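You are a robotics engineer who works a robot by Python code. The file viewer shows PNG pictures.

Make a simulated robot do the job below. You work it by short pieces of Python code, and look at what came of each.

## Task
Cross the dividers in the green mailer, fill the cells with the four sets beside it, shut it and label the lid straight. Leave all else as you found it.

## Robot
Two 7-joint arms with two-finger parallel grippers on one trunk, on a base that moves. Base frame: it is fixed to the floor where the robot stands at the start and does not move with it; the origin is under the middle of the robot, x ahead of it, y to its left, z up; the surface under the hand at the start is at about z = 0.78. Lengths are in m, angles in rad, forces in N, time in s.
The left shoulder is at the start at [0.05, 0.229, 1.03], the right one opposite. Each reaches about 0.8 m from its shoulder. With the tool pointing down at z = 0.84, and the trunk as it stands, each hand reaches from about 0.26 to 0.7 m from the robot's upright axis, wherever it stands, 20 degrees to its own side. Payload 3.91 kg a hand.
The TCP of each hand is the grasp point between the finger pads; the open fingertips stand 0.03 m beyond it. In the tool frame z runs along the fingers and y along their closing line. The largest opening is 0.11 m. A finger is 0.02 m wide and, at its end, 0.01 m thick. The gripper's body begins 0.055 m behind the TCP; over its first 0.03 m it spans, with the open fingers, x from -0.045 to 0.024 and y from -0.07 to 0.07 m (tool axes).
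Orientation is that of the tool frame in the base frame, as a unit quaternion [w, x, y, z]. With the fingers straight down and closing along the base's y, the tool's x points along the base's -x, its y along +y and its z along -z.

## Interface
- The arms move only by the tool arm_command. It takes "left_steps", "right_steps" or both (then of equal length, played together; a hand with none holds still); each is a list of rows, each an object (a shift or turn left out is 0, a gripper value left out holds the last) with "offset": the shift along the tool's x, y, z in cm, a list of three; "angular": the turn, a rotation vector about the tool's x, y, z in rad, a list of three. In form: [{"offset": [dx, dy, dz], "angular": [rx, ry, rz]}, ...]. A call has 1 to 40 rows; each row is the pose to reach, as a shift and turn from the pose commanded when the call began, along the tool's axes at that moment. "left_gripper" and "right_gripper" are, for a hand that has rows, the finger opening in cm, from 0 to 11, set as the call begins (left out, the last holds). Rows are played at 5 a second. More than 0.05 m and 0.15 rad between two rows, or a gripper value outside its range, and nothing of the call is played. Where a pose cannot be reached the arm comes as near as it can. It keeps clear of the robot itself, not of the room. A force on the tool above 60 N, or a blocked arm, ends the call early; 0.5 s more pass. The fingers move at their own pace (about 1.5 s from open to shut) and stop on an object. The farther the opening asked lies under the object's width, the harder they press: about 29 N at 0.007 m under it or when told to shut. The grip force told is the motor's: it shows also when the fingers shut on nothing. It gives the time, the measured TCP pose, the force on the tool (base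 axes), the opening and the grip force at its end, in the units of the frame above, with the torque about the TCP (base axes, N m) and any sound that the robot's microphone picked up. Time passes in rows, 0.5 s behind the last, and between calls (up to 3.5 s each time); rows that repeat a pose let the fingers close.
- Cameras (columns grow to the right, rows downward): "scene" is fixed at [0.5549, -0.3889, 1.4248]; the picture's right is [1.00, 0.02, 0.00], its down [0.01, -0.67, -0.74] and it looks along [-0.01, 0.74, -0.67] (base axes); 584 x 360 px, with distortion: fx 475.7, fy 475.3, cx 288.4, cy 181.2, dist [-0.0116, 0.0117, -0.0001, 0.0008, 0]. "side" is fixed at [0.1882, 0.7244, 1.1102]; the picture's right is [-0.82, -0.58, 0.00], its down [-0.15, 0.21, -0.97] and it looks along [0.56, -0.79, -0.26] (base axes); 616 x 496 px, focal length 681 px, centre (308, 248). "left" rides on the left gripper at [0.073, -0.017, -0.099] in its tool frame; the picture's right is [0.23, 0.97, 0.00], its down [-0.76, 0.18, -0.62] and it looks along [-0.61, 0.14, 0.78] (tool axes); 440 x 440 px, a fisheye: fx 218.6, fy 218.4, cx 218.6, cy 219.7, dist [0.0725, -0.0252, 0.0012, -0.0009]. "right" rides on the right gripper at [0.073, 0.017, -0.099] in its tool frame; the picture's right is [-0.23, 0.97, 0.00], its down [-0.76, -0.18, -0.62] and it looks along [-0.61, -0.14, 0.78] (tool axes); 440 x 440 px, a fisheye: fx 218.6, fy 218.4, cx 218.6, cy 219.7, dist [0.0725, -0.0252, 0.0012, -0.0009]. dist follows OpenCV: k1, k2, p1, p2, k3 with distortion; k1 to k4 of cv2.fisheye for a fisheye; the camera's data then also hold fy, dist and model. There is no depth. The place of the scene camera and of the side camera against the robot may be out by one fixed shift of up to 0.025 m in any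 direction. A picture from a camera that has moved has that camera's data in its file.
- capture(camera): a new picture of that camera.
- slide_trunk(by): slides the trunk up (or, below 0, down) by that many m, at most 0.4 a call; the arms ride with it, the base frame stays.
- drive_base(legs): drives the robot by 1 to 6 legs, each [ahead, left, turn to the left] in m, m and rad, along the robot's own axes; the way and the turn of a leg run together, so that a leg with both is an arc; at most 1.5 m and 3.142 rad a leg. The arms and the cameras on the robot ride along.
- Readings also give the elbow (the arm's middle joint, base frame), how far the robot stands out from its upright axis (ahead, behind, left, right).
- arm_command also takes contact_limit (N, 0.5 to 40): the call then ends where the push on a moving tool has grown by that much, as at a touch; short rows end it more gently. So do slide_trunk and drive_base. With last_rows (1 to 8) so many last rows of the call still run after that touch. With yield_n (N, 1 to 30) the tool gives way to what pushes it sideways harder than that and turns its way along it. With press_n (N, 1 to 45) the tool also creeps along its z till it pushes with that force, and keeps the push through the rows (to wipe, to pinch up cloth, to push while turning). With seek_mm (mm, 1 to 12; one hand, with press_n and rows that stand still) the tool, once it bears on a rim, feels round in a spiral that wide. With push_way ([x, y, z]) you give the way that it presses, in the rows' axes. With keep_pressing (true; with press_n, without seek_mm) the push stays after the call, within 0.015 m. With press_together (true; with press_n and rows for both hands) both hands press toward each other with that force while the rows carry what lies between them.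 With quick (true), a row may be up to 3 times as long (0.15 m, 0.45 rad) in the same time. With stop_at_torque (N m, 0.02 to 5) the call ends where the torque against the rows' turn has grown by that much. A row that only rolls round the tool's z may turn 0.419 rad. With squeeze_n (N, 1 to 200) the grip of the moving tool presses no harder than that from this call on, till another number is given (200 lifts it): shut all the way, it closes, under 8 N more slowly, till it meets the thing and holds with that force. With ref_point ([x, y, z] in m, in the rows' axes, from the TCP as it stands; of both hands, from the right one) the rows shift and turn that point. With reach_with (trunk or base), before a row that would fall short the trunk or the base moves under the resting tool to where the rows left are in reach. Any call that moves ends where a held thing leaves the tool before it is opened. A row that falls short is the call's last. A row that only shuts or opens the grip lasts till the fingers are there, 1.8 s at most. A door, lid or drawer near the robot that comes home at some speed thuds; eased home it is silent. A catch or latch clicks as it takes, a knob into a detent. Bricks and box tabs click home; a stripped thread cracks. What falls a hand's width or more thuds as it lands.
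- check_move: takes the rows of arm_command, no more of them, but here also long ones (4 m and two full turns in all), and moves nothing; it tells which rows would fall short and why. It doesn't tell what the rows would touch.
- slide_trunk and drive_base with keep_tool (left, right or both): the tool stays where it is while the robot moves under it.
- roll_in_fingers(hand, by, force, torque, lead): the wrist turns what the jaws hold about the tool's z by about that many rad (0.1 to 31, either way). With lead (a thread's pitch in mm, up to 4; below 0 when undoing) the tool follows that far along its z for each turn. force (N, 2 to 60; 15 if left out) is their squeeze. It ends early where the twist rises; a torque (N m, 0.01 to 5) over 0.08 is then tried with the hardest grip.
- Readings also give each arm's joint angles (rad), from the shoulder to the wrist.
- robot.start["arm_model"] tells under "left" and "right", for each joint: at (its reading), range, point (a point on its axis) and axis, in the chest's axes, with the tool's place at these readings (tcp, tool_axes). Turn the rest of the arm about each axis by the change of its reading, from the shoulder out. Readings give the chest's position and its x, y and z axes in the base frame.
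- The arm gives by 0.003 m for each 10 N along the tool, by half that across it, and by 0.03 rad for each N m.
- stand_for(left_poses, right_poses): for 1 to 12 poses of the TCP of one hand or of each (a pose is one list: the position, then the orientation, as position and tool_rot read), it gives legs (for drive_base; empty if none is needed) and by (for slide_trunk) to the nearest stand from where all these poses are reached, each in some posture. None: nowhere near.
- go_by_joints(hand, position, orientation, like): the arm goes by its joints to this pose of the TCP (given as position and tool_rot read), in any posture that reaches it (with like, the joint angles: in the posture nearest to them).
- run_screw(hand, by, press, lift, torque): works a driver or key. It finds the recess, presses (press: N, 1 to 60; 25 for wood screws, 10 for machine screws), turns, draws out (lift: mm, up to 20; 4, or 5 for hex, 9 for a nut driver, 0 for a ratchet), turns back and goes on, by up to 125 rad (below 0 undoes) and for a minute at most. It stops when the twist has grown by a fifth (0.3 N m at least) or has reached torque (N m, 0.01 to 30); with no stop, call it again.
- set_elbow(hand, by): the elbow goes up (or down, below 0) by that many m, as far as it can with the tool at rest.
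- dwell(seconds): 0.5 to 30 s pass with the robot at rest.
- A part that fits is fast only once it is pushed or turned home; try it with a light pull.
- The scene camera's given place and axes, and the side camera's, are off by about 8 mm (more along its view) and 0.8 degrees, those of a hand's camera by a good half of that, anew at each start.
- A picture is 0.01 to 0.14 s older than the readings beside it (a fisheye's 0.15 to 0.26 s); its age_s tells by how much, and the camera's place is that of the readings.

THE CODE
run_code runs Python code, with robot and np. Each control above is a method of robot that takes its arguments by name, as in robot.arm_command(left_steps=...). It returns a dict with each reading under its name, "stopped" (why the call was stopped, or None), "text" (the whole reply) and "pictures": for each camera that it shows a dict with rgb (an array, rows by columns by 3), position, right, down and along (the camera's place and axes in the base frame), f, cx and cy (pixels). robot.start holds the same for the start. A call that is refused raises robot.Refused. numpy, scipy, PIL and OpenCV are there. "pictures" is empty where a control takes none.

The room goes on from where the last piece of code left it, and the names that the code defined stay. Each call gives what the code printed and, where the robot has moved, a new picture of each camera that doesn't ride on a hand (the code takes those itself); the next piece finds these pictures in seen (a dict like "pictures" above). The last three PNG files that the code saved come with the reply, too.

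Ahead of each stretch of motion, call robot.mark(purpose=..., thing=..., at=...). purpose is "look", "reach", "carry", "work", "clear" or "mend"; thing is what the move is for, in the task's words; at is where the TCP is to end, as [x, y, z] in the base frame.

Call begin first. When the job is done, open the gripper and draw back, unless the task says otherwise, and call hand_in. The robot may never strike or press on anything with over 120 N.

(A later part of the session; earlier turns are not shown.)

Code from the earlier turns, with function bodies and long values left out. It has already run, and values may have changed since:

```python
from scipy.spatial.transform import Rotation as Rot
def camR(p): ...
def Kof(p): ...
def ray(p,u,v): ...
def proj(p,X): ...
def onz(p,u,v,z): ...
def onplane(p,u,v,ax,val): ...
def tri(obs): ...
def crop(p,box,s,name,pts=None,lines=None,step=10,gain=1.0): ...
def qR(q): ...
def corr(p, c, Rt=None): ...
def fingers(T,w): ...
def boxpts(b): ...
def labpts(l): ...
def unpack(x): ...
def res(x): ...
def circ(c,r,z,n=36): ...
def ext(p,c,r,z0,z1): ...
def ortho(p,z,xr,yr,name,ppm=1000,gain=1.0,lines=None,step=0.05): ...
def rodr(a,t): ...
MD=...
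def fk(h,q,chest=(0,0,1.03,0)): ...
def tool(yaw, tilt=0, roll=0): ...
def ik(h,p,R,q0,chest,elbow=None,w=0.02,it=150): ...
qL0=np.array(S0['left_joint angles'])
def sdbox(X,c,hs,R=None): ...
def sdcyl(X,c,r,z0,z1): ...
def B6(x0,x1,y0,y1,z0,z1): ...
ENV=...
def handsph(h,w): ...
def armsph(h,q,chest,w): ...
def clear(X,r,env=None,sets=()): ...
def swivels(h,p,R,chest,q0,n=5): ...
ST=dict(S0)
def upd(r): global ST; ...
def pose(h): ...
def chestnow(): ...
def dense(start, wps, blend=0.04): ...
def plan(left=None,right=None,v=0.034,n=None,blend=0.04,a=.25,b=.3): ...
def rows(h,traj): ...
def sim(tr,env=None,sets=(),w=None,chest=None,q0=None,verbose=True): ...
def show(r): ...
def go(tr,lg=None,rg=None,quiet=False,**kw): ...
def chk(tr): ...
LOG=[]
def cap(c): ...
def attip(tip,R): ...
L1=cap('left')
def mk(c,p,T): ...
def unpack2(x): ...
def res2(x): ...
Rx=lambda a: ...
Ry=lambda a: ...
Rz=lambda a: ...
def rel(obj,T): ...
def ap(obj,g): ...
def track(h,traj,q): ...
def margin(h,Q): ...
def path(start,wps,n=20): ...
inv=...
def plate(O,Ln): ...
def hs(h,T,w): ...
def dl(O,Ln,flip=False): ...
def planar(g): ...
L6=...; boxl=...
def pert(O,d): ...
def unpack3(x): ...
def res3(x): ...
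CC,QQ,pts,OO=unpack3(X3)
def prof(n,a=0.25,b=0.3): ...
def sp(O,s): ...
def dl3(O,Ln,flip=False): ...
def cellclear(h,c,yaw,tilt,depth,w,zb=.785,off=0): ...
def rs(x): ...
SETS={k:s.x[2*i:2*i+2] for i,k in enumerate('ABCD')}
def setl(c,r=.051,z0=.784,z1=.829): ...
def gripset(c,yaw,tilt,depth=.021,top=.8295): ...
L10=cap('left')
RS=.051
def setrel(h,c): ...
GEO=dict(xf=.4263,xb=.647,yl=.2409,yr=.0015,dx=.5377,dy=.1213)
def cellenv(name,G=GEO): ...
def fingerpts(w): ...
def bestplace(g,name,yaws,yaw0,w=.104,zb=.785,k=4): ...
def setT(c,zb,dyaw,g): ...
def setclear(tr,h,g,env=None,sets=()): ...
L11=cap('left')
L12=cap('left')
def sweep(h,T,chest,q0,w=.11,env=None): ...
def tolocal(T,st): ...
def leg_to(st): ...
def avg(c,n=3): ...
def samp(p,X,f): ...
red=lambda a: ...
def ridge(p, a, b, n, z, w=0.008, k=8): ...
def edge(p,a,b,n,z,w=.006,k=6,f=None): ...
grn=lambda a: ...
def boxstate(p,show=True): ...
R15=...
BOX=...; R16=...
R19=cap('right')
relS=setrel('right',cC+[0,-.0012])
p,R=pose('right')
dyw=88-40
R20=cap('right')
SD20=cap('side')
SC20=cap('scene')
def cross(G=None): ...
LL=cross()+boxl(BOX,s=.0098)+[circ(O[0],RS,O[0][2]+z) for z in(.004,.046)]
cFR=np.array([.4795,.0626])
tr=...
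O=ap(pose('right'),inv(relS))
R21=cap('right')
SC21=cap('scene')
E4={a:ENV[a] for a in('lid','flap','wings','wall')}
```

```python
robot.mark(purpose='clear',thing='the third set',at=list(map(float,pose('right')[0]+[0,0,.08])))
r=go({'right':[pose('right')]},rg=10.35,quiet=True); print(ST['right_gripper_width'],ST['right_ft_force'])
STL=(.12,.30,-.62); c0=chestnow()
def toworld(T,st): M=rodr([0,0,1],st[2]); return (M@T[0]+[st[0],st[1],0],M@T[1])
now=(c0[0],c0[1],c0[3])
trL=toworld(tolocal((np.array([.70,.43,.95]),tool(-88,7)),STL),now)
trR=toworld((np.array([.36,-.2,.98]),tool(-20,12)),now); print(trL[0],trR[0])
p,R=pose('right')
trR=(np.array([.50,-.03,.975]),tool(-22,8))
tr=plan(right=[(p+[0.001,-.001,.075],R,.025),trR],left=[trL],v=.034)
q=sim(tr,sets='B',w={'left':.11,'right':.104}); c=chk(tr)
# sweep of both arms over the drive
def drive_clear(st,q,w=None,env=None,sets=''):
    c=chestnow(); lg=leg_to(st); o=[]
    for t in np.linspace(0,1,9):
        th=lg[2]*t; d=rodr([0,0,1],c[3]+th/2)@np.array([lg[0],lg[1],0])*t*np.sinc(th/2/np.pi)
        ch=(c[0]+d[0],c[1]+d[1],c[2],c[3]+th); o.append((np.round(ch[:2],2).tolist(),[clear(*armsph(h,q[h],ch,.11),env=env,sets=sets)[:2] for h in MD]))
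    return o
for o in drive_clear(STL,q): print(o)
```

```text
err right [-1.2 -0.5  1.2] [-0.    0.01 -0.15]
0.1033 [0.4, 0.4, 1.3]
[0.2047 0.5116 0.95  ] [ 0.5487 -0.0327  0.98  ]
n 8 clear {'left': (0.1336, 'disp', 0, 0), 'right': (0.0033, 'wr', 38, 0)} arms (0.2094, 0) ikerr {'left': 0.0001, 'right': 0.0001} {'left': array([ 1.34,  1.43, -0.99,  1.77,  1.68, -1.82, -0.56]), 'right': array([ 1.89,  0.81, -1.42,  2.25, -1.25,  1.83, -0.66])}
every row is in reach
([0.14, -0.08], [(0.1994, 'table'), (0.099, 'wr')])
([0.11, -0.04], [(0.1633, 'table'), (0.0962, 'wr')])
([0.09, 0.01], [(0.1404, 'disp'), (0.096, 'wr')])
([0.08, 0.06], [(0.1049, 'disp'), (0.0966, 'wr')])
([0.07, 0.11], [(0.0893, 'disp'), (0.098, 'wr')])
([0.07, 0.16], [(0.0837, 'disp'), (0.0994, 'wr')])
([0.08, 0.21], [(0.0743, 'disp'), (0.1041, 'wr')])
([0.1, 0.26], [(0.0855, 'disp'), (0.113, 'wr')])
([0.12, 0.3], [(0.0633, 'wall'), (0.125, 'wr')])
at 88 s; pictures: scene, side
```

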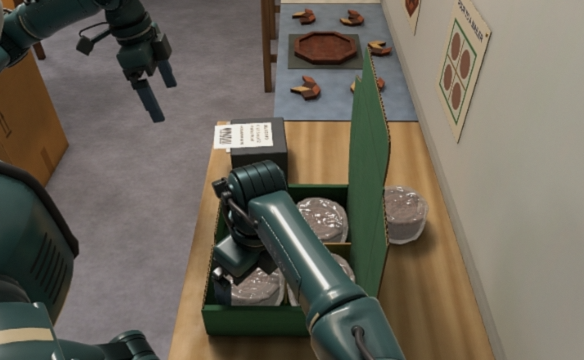

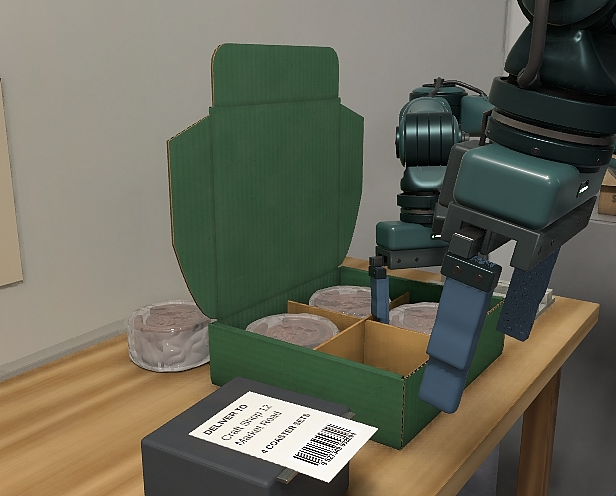

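```python
r=go(tr,lg=11)
SC22=avg('scene');SD22=cap('side')
crop(SD22,(200,250,520,450),4.5,'a.png',gain=1.2); crop(SC22,(190,170,370,340),6,'b.png',lines=cross(),gain=1.3)
```

```text
stopped: None t 90.4
left [0.2048, 0.5127, 0.9502] [0.061, 0.146, 0.987, -0.009] F [-0.7, 0.1, 0.1] T [-0.03, -0.03, -0.02] w 0.1101 gf 0.1 q [ 1.31  1.43 -0.95  1.76  1.68 -1.83 -0.57] el [-0.0776, 0.4185, 1.0344]
right [0.5021, -0.0309, 0.9749] [0.064, 0.188, 0.98, -0.017] F [-0.3, 0.3, -0.4] T [0.03, -0.03, 0.05] w 0.1033 gf 0.0 q [ 1.91  0.81 -1.45  2.24 -1.24  1.82 -0.68] el [0.6104, -0.2835, 1.1144]
   left joints allow a turn about the tool's z of: [2.443, -3.491]
   right joints allow a turn about the tool's z of: [3.84, -2.269]
   robot x, y, heading: [0.1397, -0.082, 0.622]
   chest position: [0.1396, -0.0791, 1.0374]
   stops so far: 1
  err left [0.1 1.1 0.2] [-0.02 -0.07  0.11]
  err right [ 2.1 -0.9 -0.1] [-0.33  0.59  0.24]
at 90 s; pictures: scene, side, a.png, b.png
```

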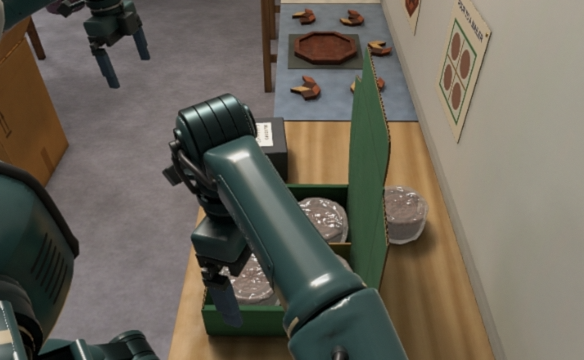

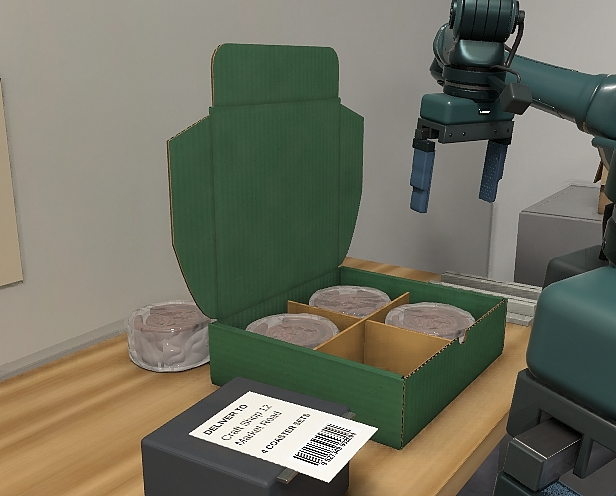

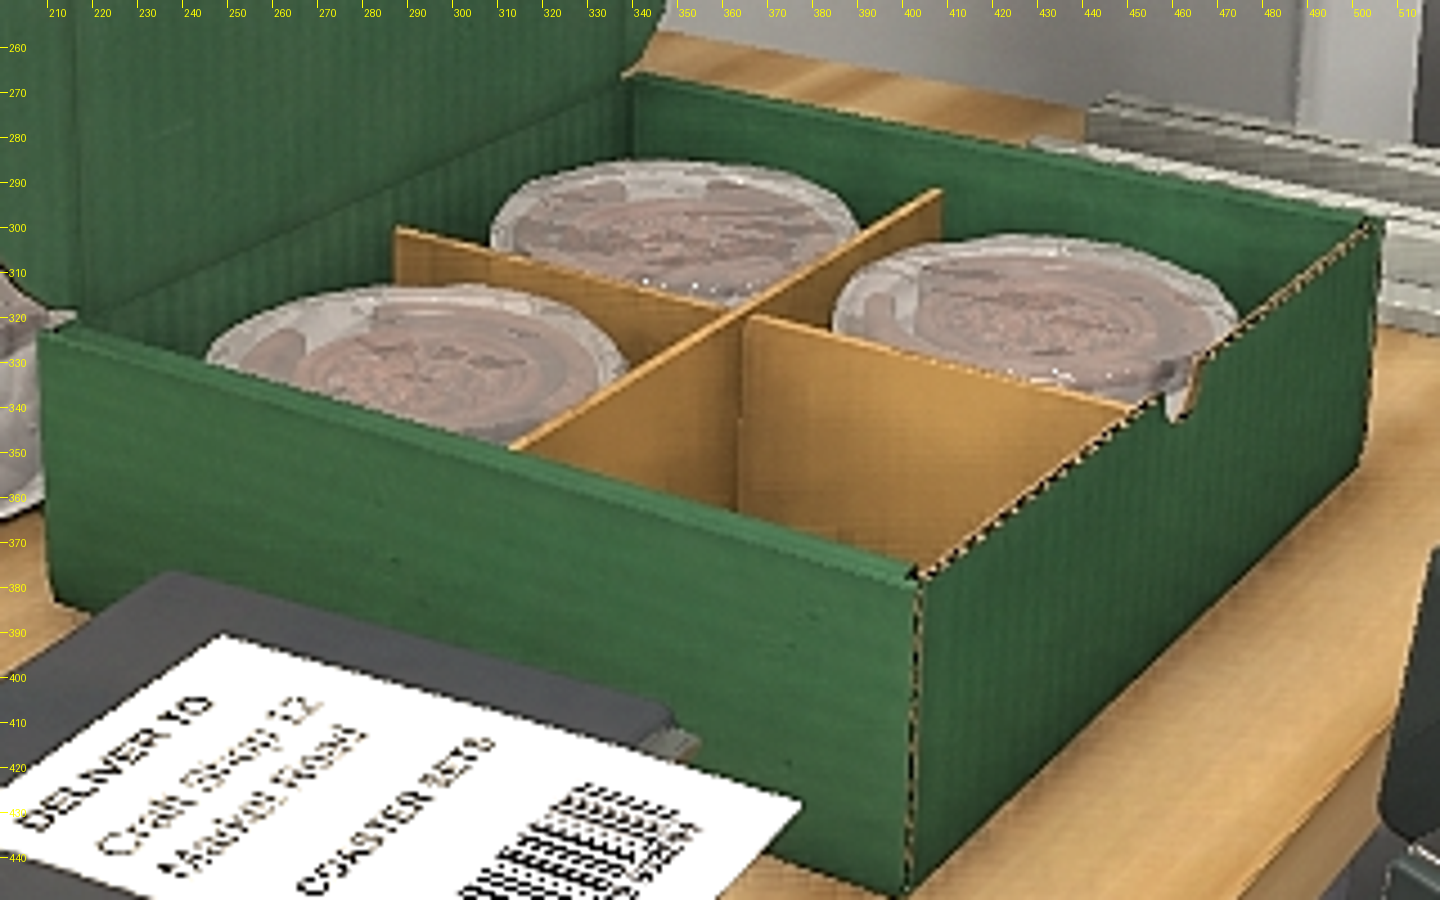

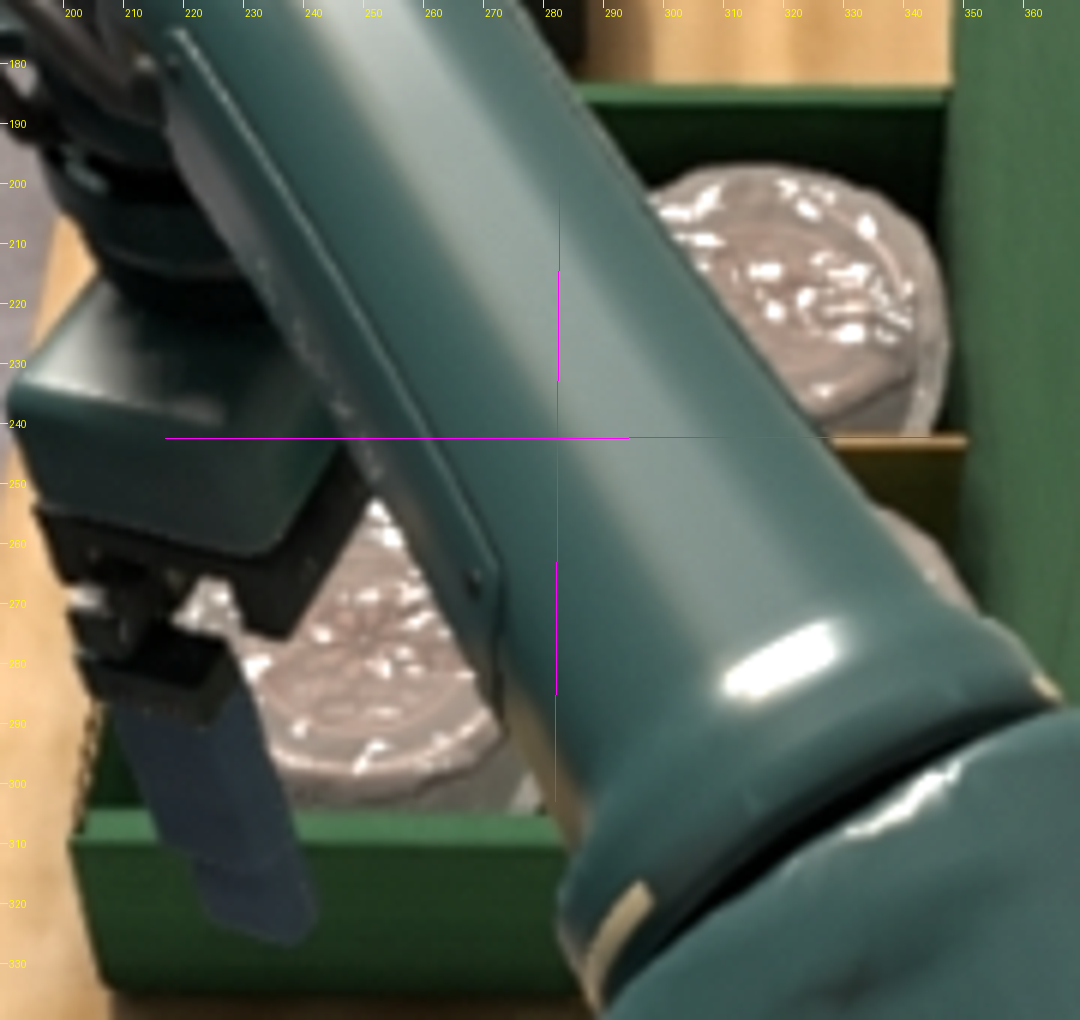

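```python
robot.mark(purpose='reach',thing='the fourth set',at=[.70,.43,.95])
r=robot.drive_base(legs=[leg_to(STL)]); upd(r); show(r); print(chestnow())
L23=cap('left');SC23=avg('scene');SD23=cap('side')
crop(L23,(40,40,400,290),3.8,'a.png',lines=setl(SETS['B']))
b=boxstate(SC23)
ortho(SC23,.8405,(.40,.67),(-.03,.28),'b.png',ppm=4000,gain=1.5,lines=cross(),step=.02)
```

```text
stopped: None t 94.4
left [0.7041, 0.4282, 0.9508] [0.044, 0.696, 0.715, -0.043] F [-0.8, -0.4, -0.4] T [-0.01, -0.01, 0.03] w 0.1101 gf 0.1 q [ 1.31  1.43 -0.95  1.76  1.68 -1.83 -0.56] el [0.5304, 0.6676, 1.0328]
right [0.2836, -0.0229, 0.9748] [0.042, 0.728, 0.682, -0.051] F [0.0, 0.0, 0.2] T [0.01, 0.01, 0.01] w 0.1033 gf 0.1 q [ 1.91  0.81 -1.45  2.24 -1.24  1.82 -0.68] el [0.0758, -0.2069, 1.1172]
   robot x, y, heading: [0.1242, 0.3107, -0.63]
   chest position: [0.1228, 0.3062, 1.0384]
   stops so far: 1
   cut short: leg 1
(0.1228, 0.3062, 1.0384, -0.632060692665318)
d2 [0.5415 0.5403 0.5397 0.5388 0.538  0.5373 0.5367]
d1 [0.1222 0.1226 0.1223]
d1b [0.1222 0.1221 0.1229]
wl_in [0.2433 0.2435 0.2432 0.243 ]
wr_in [0.0022 0.0038 0.0035 0.0028]
front [0.4255 0.4236 0.4263 0.4268]
at 94 s; pictures: scene, side, a.png, b.png
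```

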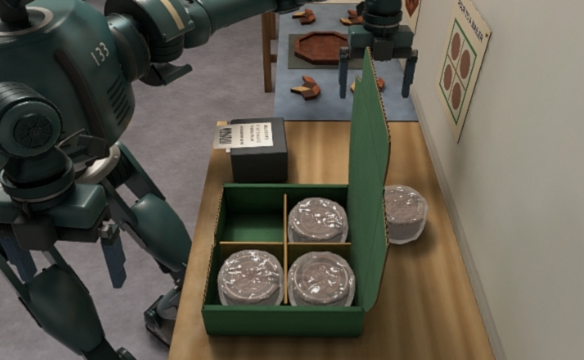

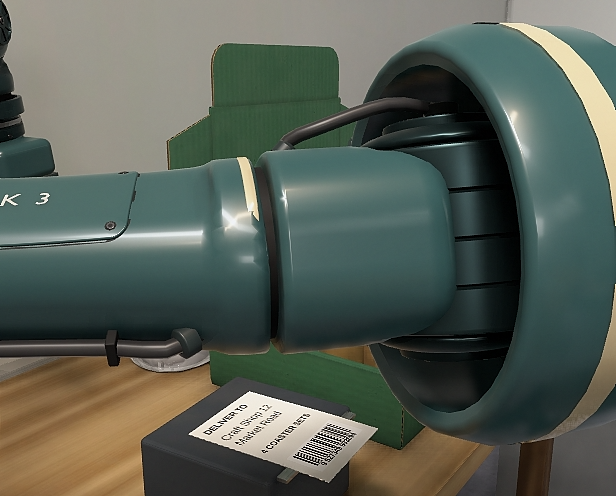

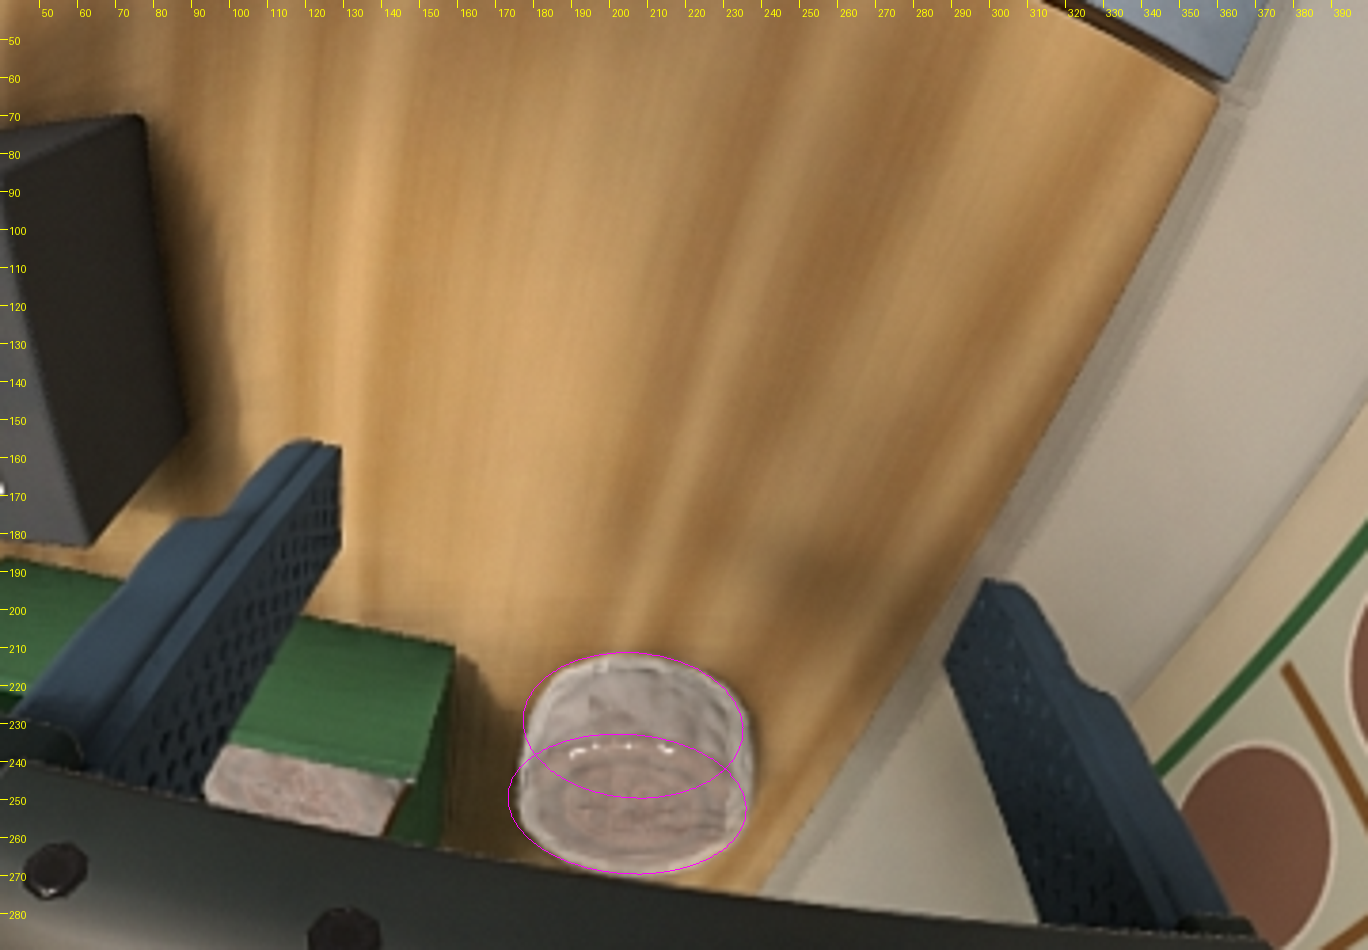

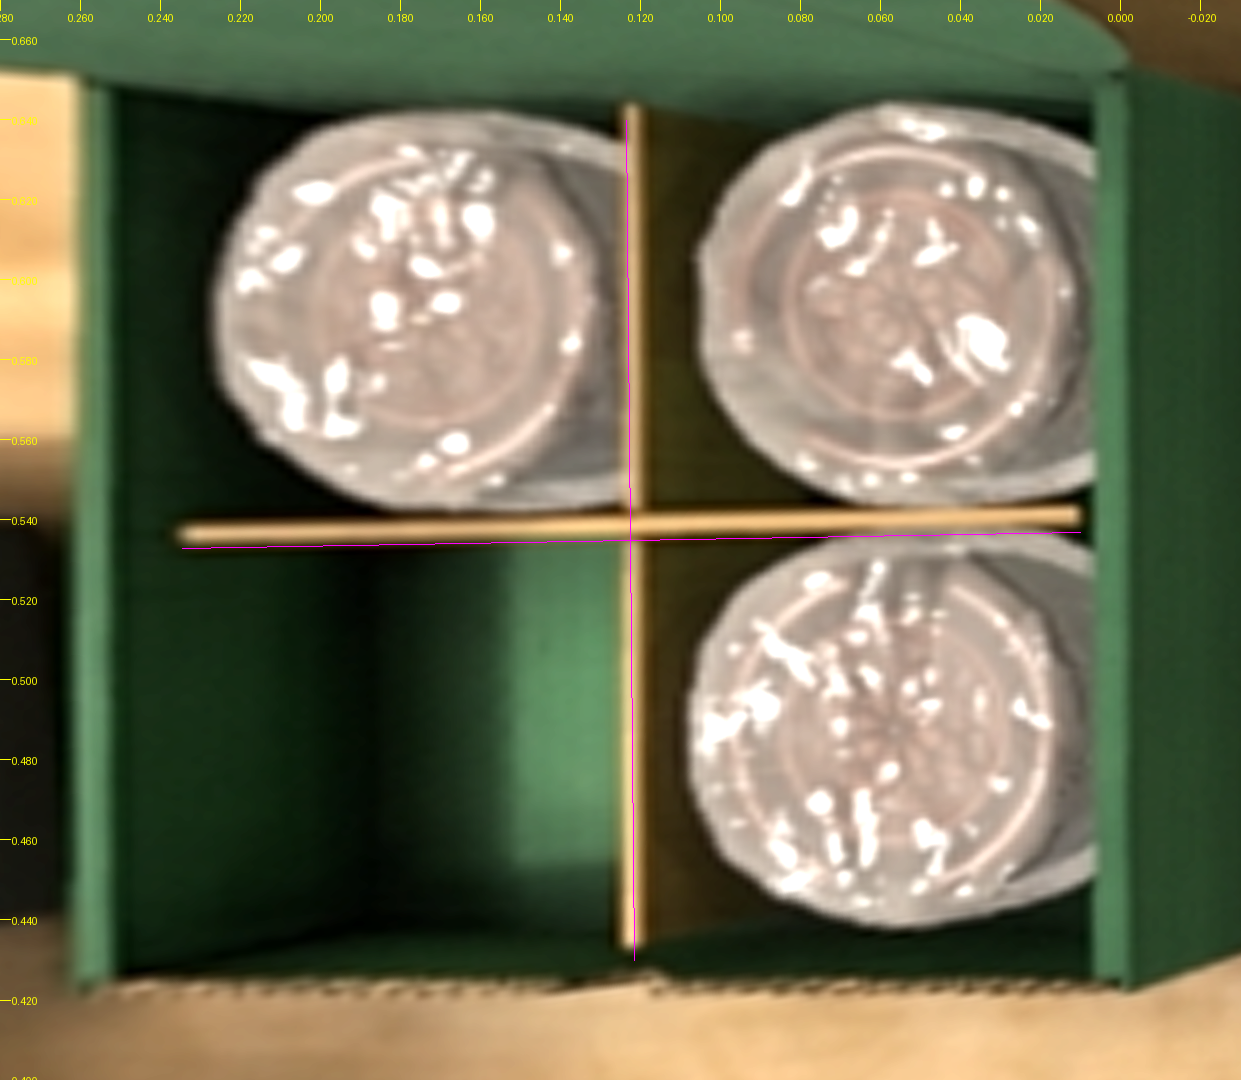

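```python
GEO.update(dx=.5375,dy=.1232)
def cross(G=None): return [[(.4337,.1232,.8405),(.644,.1232,.8405)],[(.5415,.011,.8405),(.5365,.2355,.8405)]]
gB=gripset(SETS['B']+[.001,0],-102,7,depth=.02); hovB=(gB[0]+[0,0,.052],gB[1])
tr=plan(left=[([.742,.345,.915],tool(-98,7),.04),hovB],v=.03)
q=sim(tr,sets='B',env=E4); c=chk(tr)
Q=track('left',tr['left'],np.array(ST['left_joint angles']))
cl=[(clear(*armsph('left',qq[:7],chestnow(),.11),env=E4))[0] for qq in Q]; print(cl,margin('left',Q))
if 'every row' in c['text'] and min(cl)>.008:
    robot.mark(purpose='reach',thing='the fourth set',at=list(map(float,gB[0])))
    r=go(tr)
    L24=cap('left'); crop(L24,(40,40,400,290),3.8,'a.png',lines=setl(SETS['B'])); print(ext(L24,SETS['B'],.0513,.784,.8297))
```

```text
n 11 clear {'left': (0.013, 'wings', 61, 9)} arms (0.3177, 10) ikerr {'left': 0.0001} {'left': array([ 1.35,  0.81, -1.09,  1.38,  1.43, -1.76, -0.63])}
every row is in reach
[0.0571, 0.051, 0.0412, 0.0309, 0.0243, 0.0217, 0.0139, 0.0134, 0.0132, 0.0131, 0.013] [1.61 1.15 1.48 0.75 1.19 0.19 2.35]
stopped: None t 97.1
left [0.7393, 0.2228, 0.8906] [0.037, 0.775, 0.629, -0.047] F [-1.3, -0.9, -0.1] T [0.0, 0.05, -0.02] w 0.1101 gf 0.1 q [ 1.35  0.8  -1.08  1.37  1.42 -1.76 -0.63] el [0.6042, 0.501, 0.9992]
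right [0.2836, -0.0232, 0.9745] [0.042, 0.728, 0.682, -0.051] F [0.1, 0.7, 1.3] T [0.04, 0.03, -0.02] w 0.1033 gf 0.0 q [ 1.9   0.81 -1.45  2.24 -1.24  1.81 -0.68] el [0.0799, -0.2077, 1.1164]
   left joints allow a turn about the tool's z of: [2.269, -3.665]
   robot x, y, heading: [0.1241, 0.3105, -0.63]
   chest position: [0.1219, 0.3051, 1.0395]
   stops so far: 1
  err left [-0.1 -0.5  0.3] [0.16 0.07 0.12]
[145.9945 282.1486  77.6061 208.8684]
at 97 s; pictures: scene, side, a.png
```

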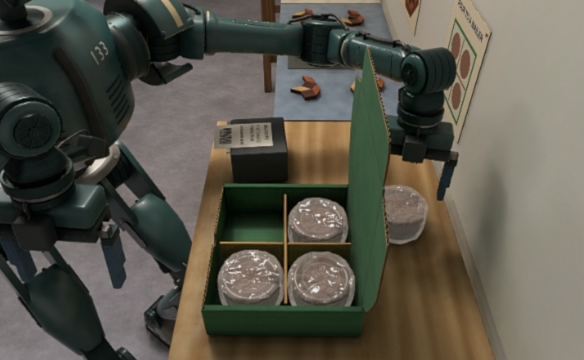

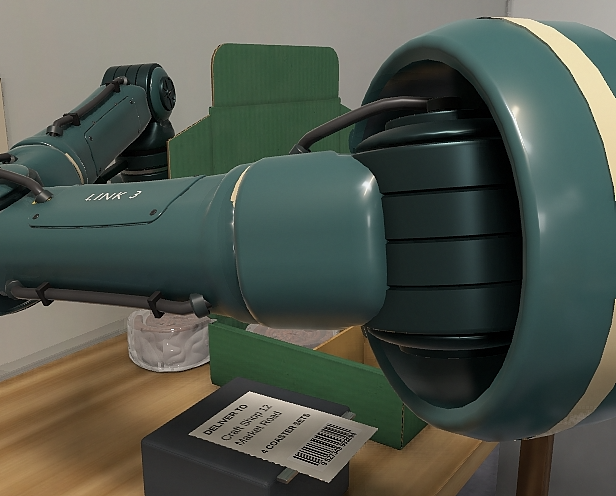

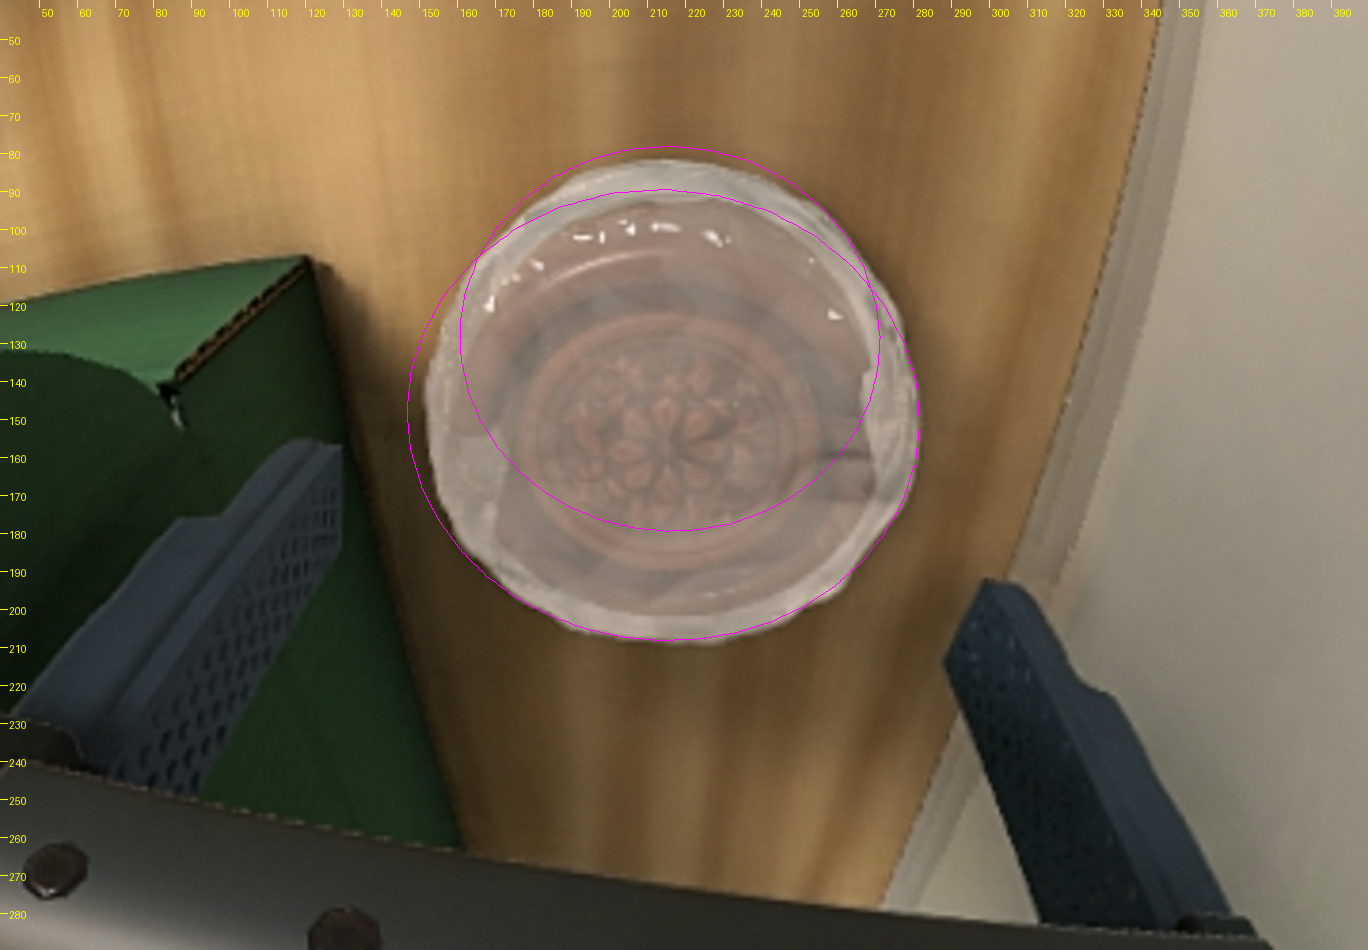

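```python
cB=SETS['B']+[.0012,-.002]
gB=gripset(cB,-102,7,depth=.02)
tr=plan(left=[(gB[0]+[0,0,.04],gB[1],.01),gB],n=8,a=.3,b=.45)
r=go(tr)
r=go({'left':[pose('left')]},lg=0,squeeze_n=18)
L25=cap('left')
relS=setrel('left',cB); O=ap(pose('left'),inv(relS))
crop(L25,(90,70,350,290),5,'a.png',lines=[circ(O[0],RS,O[0][2]+z) for z in(.004,.046)])
for o in bestplace(relS,'FL',(-39,-41,-43),-102,w=.101,k=2): print(o)
for o in bestplace(relS,'FL',(-137,-139,-141),-102,w=.101,k=2): print(o)
```

```text
stopped: None t 99.1
left [0.7405, 0.2227, 0.8399] [0.037, 0.775, 0.629, -0.047] F [-0.6, -0.2, -0.7] T [0.03, 0.0, -0.02] w 0.1101 gf 0.1 q [ 1.25  0.81 -1.09  1.37  1.38 -1.66 -0.65] el [0.6006, 0.5019, 0.9776]
right [0.2836, -0.0232, 0.9746] [0.042, 0.728, 0.682, -0.051] F [0.3, -0.6, 0.5] T [-0.04, 0.01, 0.01] w 0.1033 gf 0.0 q [ 1.9   0.81 -1.45  2.24 -1.24  1.81 -0.68] el [0.0799, -0.2077, 1.1164]
   left joints allow a turn about the tool's z of: [2.269, -3.665]
   robot x, y, heading: [0.1241, 0.3105, -0.63]
   chest position: [0.1219, 0.3051, 1.0395]
   stops so far: 1
  err left [0.9 1.4 1.6] [0.16 0.07 0.12]
stopped: None t 100.1
left [0.7405, 0.2228, 0.8397] [0.037, 0.775, 0.629, -0.047] F [0.7, -0.5, -0.7] T [0.04, 0.02, -0.01] w 0.1003 gf 16.5 q [ 1.25  0.81 -1.09  1.37  1.38 -1.66 -0.65] el [0.6, 0.5018, 0.9751]
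right [0.2836, -0.0232, 0.9746] [0.042, 0.728, 0.682, -0.051] F [0.5, 0.1, 0.4] T [-0.01, 0.0, 0.02] w 0.1033 gf 0.0 q [ 1.9   0.81 -1.45  2.24 -1.24  1.81 -0.68] el [0.0799, -0.2077, 1.1164]
   left joints allow a turn about the tool's z of: [2.269, -3.665]
   robot x, y, heading: [0.1241, 0.3105, -0.63]
   chest position: [0.1219, 0.3051, 1.0395]
   stops so far: 1
  err left [ 0.   0.1 -0.2] [0. 0. 0.]
(0.0024, -41, array([0.4824, 0.1799]), (0.0024, 'x0'), (0.0026, 'x1'))
(0.0024, -41, array([0.4824, 0.1804]), (0.0024, 'x0'), (0.0026, 'x1'))
(0.0026, -139, array([0.4804, 0.1804]), (0.0029, 'x1'), (0.0026, 'x0'))
(0.0026, -139, array([0.4804, 0.1809]), (0.0029, 'x1'), (0.0026, 'x0'))
at 100 s; pictures: scene, side, a.png
```

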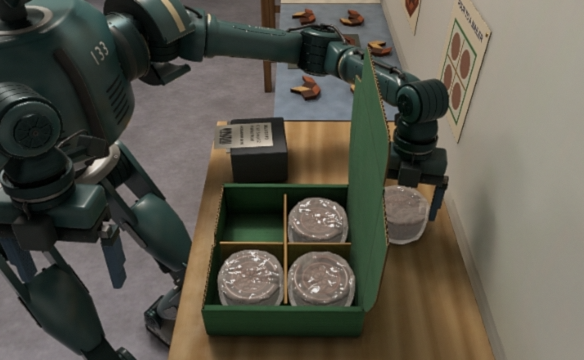

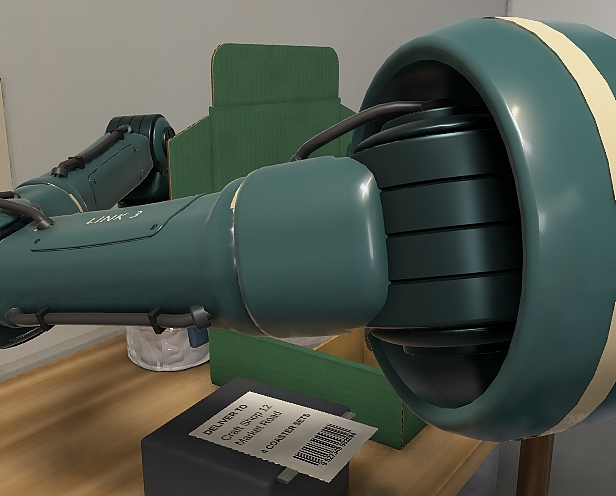

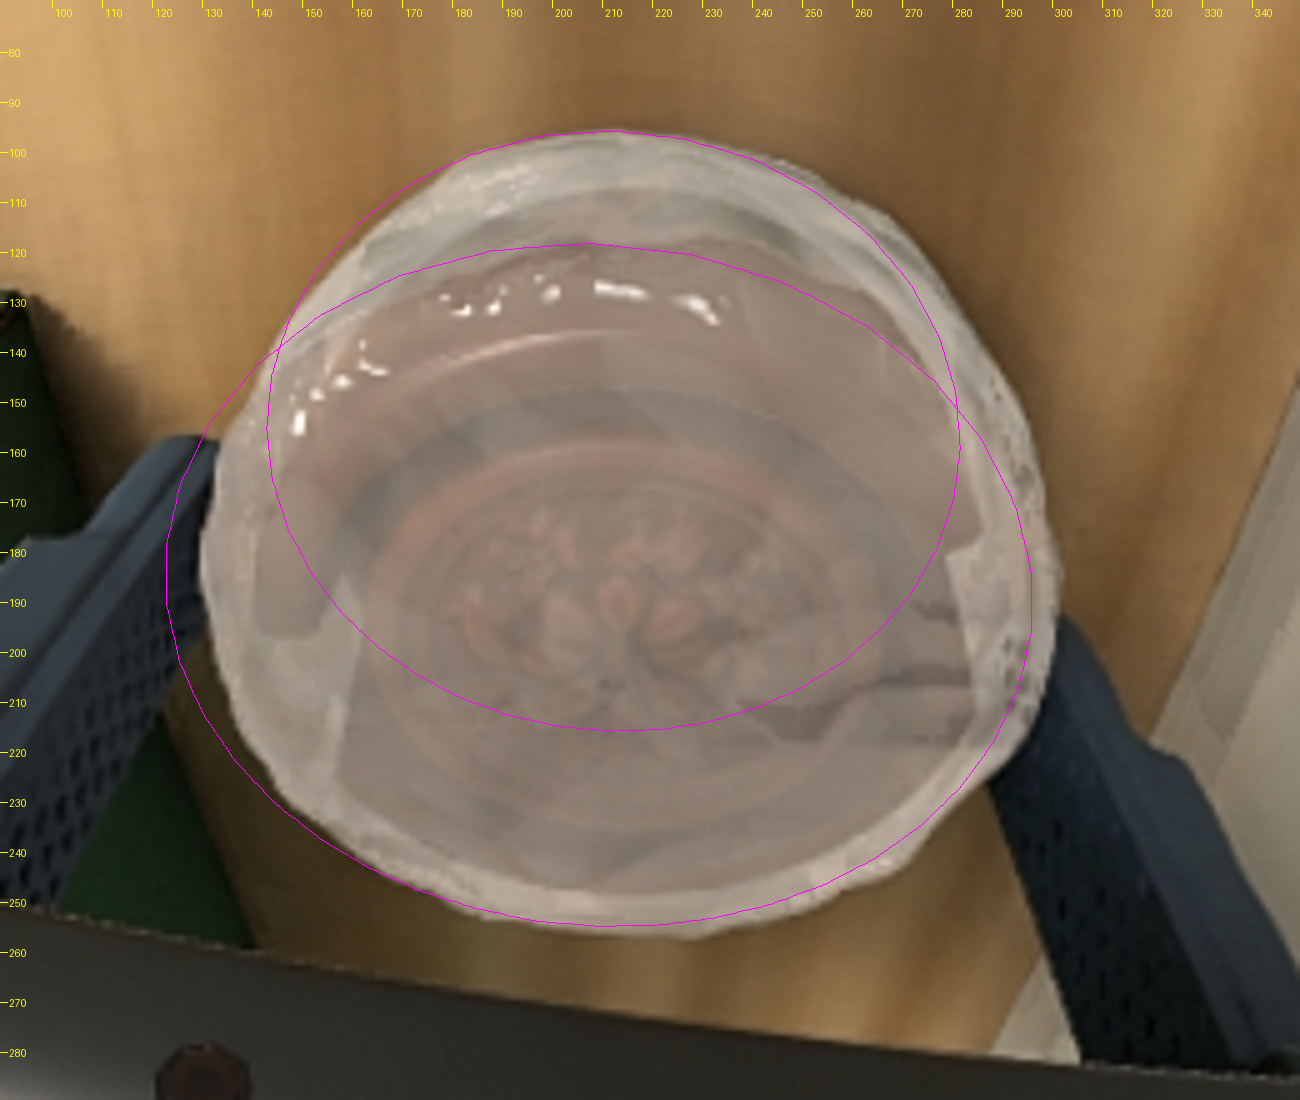

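```python
for n,p in[('L1',L1),('L6',L6),('L10',L10),('L11',L11),('L12',L12),('L23',L23),('L24',L24),('L25',L25),('R15',R15),('R16',R16),('R19',R19),('R20',R20)]:
    t,R=p['tcp']; print(n,(R.T@(p['raw']['position']-t)*1000).round(1),(R.T@p['raw']['along']).round(4),(R.T@p['raw']['right']).round(4))
T=pose('left'); print(inv(relS)[0], T[1][:,1])
```

```text
L1 [ 70.6 -19.5 -98.5] [-0.606   0.1421  0.7827] [0.2297 0.9733 0.0011]
L6 [  72.5  -17.3 -100.4] [-0.6072  0.1405  0.7821] [0.2278 0.9738 0.0019]
L10 [  71.8  -18.4 -100.1] [-0.6064  0.1443  0.782 ] [ 0.2281  0.9736 -0.0029]
L11 [  72.1  -17.5 -100.3] [-0.6066  0.1417  0.7823] [0.2282 0.9736 0.0005]
L12 [ 72.5 -16.8 -97.4] [-0.6071  0.1419  0.7819] [ 0.2268  0.974  -0.0006]
L23 [  72.9  -15.1 -100.5] [-0.6076  0.1406  0.7817] [ 0.2248  0.9745 -0.0006]
L24 [ 72.4 -16.9 -99. ] [-0.6084  0.1411  0.781 ] [0.2262 0.9741 0.0002]
L25 [ 73.1 -15.2 -99. ] [-0.6086  0.14    0.7811] [0.2264 0.9741 0.0018]
R15 [ 74.3  19.3 -97.8] [-0.6067 -0.1428  0.7821] [-0.2266  0.9739  0.0019]
R16 [ 73.8  17.3 -97.9] [-0.6061 -0.1433  0.7823] [-0.2276  0.9737  0.002 ]
R19 [ 73.3  17.1 -97.6] [-0.6062 -0.1437  0.7823] [-0.2294  0.9734  0.0011]
R20 [ 74.3  18.8 -98. ] [-0.6077 -0.1438  0.7811] [-0.2273  0.9738  0.0025]
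[ 0.003  -0.      0.0583] [ 0.9786 -0.2059 -0.0018]
at 100 s; pictures: none, as the robot has not moved
```

```python
MOUNT={}
for c in MD:
    ps=[p for p in LOG if p['cam']==c]
    MOUNT[c]=(np.array([.0728,-.017 if c=='left' else .0172,-.099]),Rot.from_matrix([p['tcp'][1].T@camR(p['raw']).T for p in ps]).mean().as_matrix())
def cap(c):
    p=robot.capture(camera=c)['pictures'][c]; Rt=None; T=None
    if c in MD:
        T=pose(c); Rt=T[1]; p=dict(p); p['given']=p['position'].copy(); p['position']=T[0]+Rt@MOUNT[c][0]; M=Rt@MOUNT[c][1]
        p['right'],p['down'],p['along']=M.T; print('  cam-tcp',c,((p['given']-p['position'])*1000).round(1))
    q=corr(p,CC[c],Rt); q['raw']=p; q['Rt']=Rt; q['cam']=c; q['tcp']=T; LOG.append(q); return q
relS=setrel('left',cB+[0,-.0005])
cFL=np.array([.4808,.1806]); dyw=-37
p,R=pose('left')
tr=plan(left=[(p+[.002,.012,.035],R,.02),(*setT((.742,.39),.862,0,relS),.06),(*setT((.59,.40),.885,-10,relS),.06),(*setT((.485,.21),.88,dyw,relS),.03),setT(cFL,.854,dyw,relS)],v=.036)
q=sim(tr,w={'left':.1},env=E4); c=chk(tr); sc=setclear(tr,'left',relS); print([s[0] for s in sc])
Q=track('left',tr['left'],np.array(ST['left_joint angles']))
cl=[(clear(*armsph('left',qq[:7],chestnow(),.1),env=E4))[0] for qq in Q]; print(cl,margin('left',Q))
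```

```text
n 24 clear {'left': (0.0155, 'wings', 102, 0)} arms (0.1585, 23) ikerr {'left': 0.0001} {'left': array([ 1.34,  0.67, -1.1 ,  2.1 ,  1.63, -1.83, -0.39])}
every row is in reach
[0.0028, 0.0111, 0.0244, 0.0365, 0.0366, 0.0384, 0.043, 0.0497, 0.0546, 0.0506, 0.0436, 0.0456, 0.0326, 0.0307, 0.0275, 0.0267, 0.0288, 0.0316, 0.031, 0.0278, 0.022, 0.0142, 0.01, 0.0084]
[0.0155, 0.017, 0.0199, 0.021, 0.0211, 0.0236, 0.0251, 0.0296, 0.0443, 0.0659, 0.0597, 0.0594, 0.0568, 0.0384, 0.0279, 0.0406, 0.0585, 0.0701, 0.0711, 0.0709, 0.0654, 0.0628, 0.0618, 0.0614] [1.6  1.08 1.47 0.27 1.04 0.13 2.21]
at 100 s; pictures: scene, side
```

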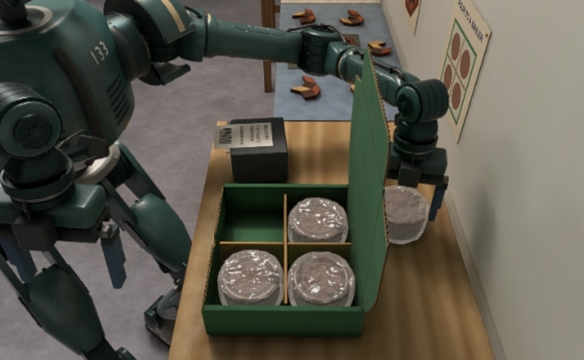

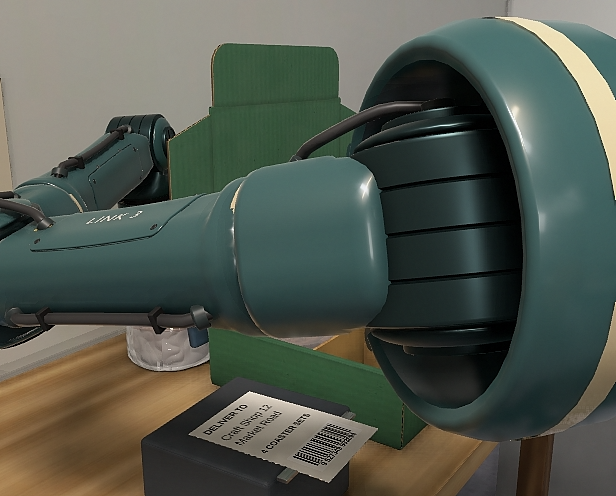

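```python
robot.mark(purpose='carry',thing='the fourth set',at=list(map(float,setT(cFL,.785,dyw,relS)[0])))
r=go(tr)
O=ap(pose('left'),inv(relS)); print(O[0])
L26=cap('left');SC26=avg('scene')
LL=cross()+boxl(BOX,s=.0098)+[circ(O[0],RS,O[0][2]+z) for z in(.004,.046)]
crop(L26,(40,20,400,290),3.8,'a.png',lines=LL,gain=1.2);crop(SC26,(200,130,310,260),8,'c.png',lines=LL,gain=1.3)
```

```text
stopped: None t 105.2
left [0.4855, 0.1849, 0.9118] [0.021, 0.935, 0.35, -0.057] F [0.6, 0.8, -1.9] T [-0.04, 0.03, -0.02] w 0.1003 gf 16.5 q [ 1.46  0.72 -1.23  2.11  1.68 -1.74 -0.4 ] el [0.6096, 0.4684, 1.0156]
right [0.2837, -0.0233, 0.9746] [0.042, 0.728, 0.682, -0.051] F [-0.2, -0.2, 0.0] T [0.01, -0.01, -0.03] w 0.1033 gf 0.0 q [ 1.91  0.81 -1.45  2.24 -1.24  1.82 -0.68] el [0.0733, -0.2064, 1.1147]
   left joints allow a turn about the tool's z of: [2.618, -3.316]
   robot x, y, heading: [0.1241, 0.3105, -0.63]
   chest position: [0.1228, 0.3042, 1.0385]
   stops so far: 1
  err left [ 1.3  1.5 -0.4] [-0.12  0.04 -0.08]
[0.4821 0.182  0.8536]
  cam-tcp left [ 1.9 -0.7 -0.6]
at 105 s; pictures: scene, side, a.png, c.png
```

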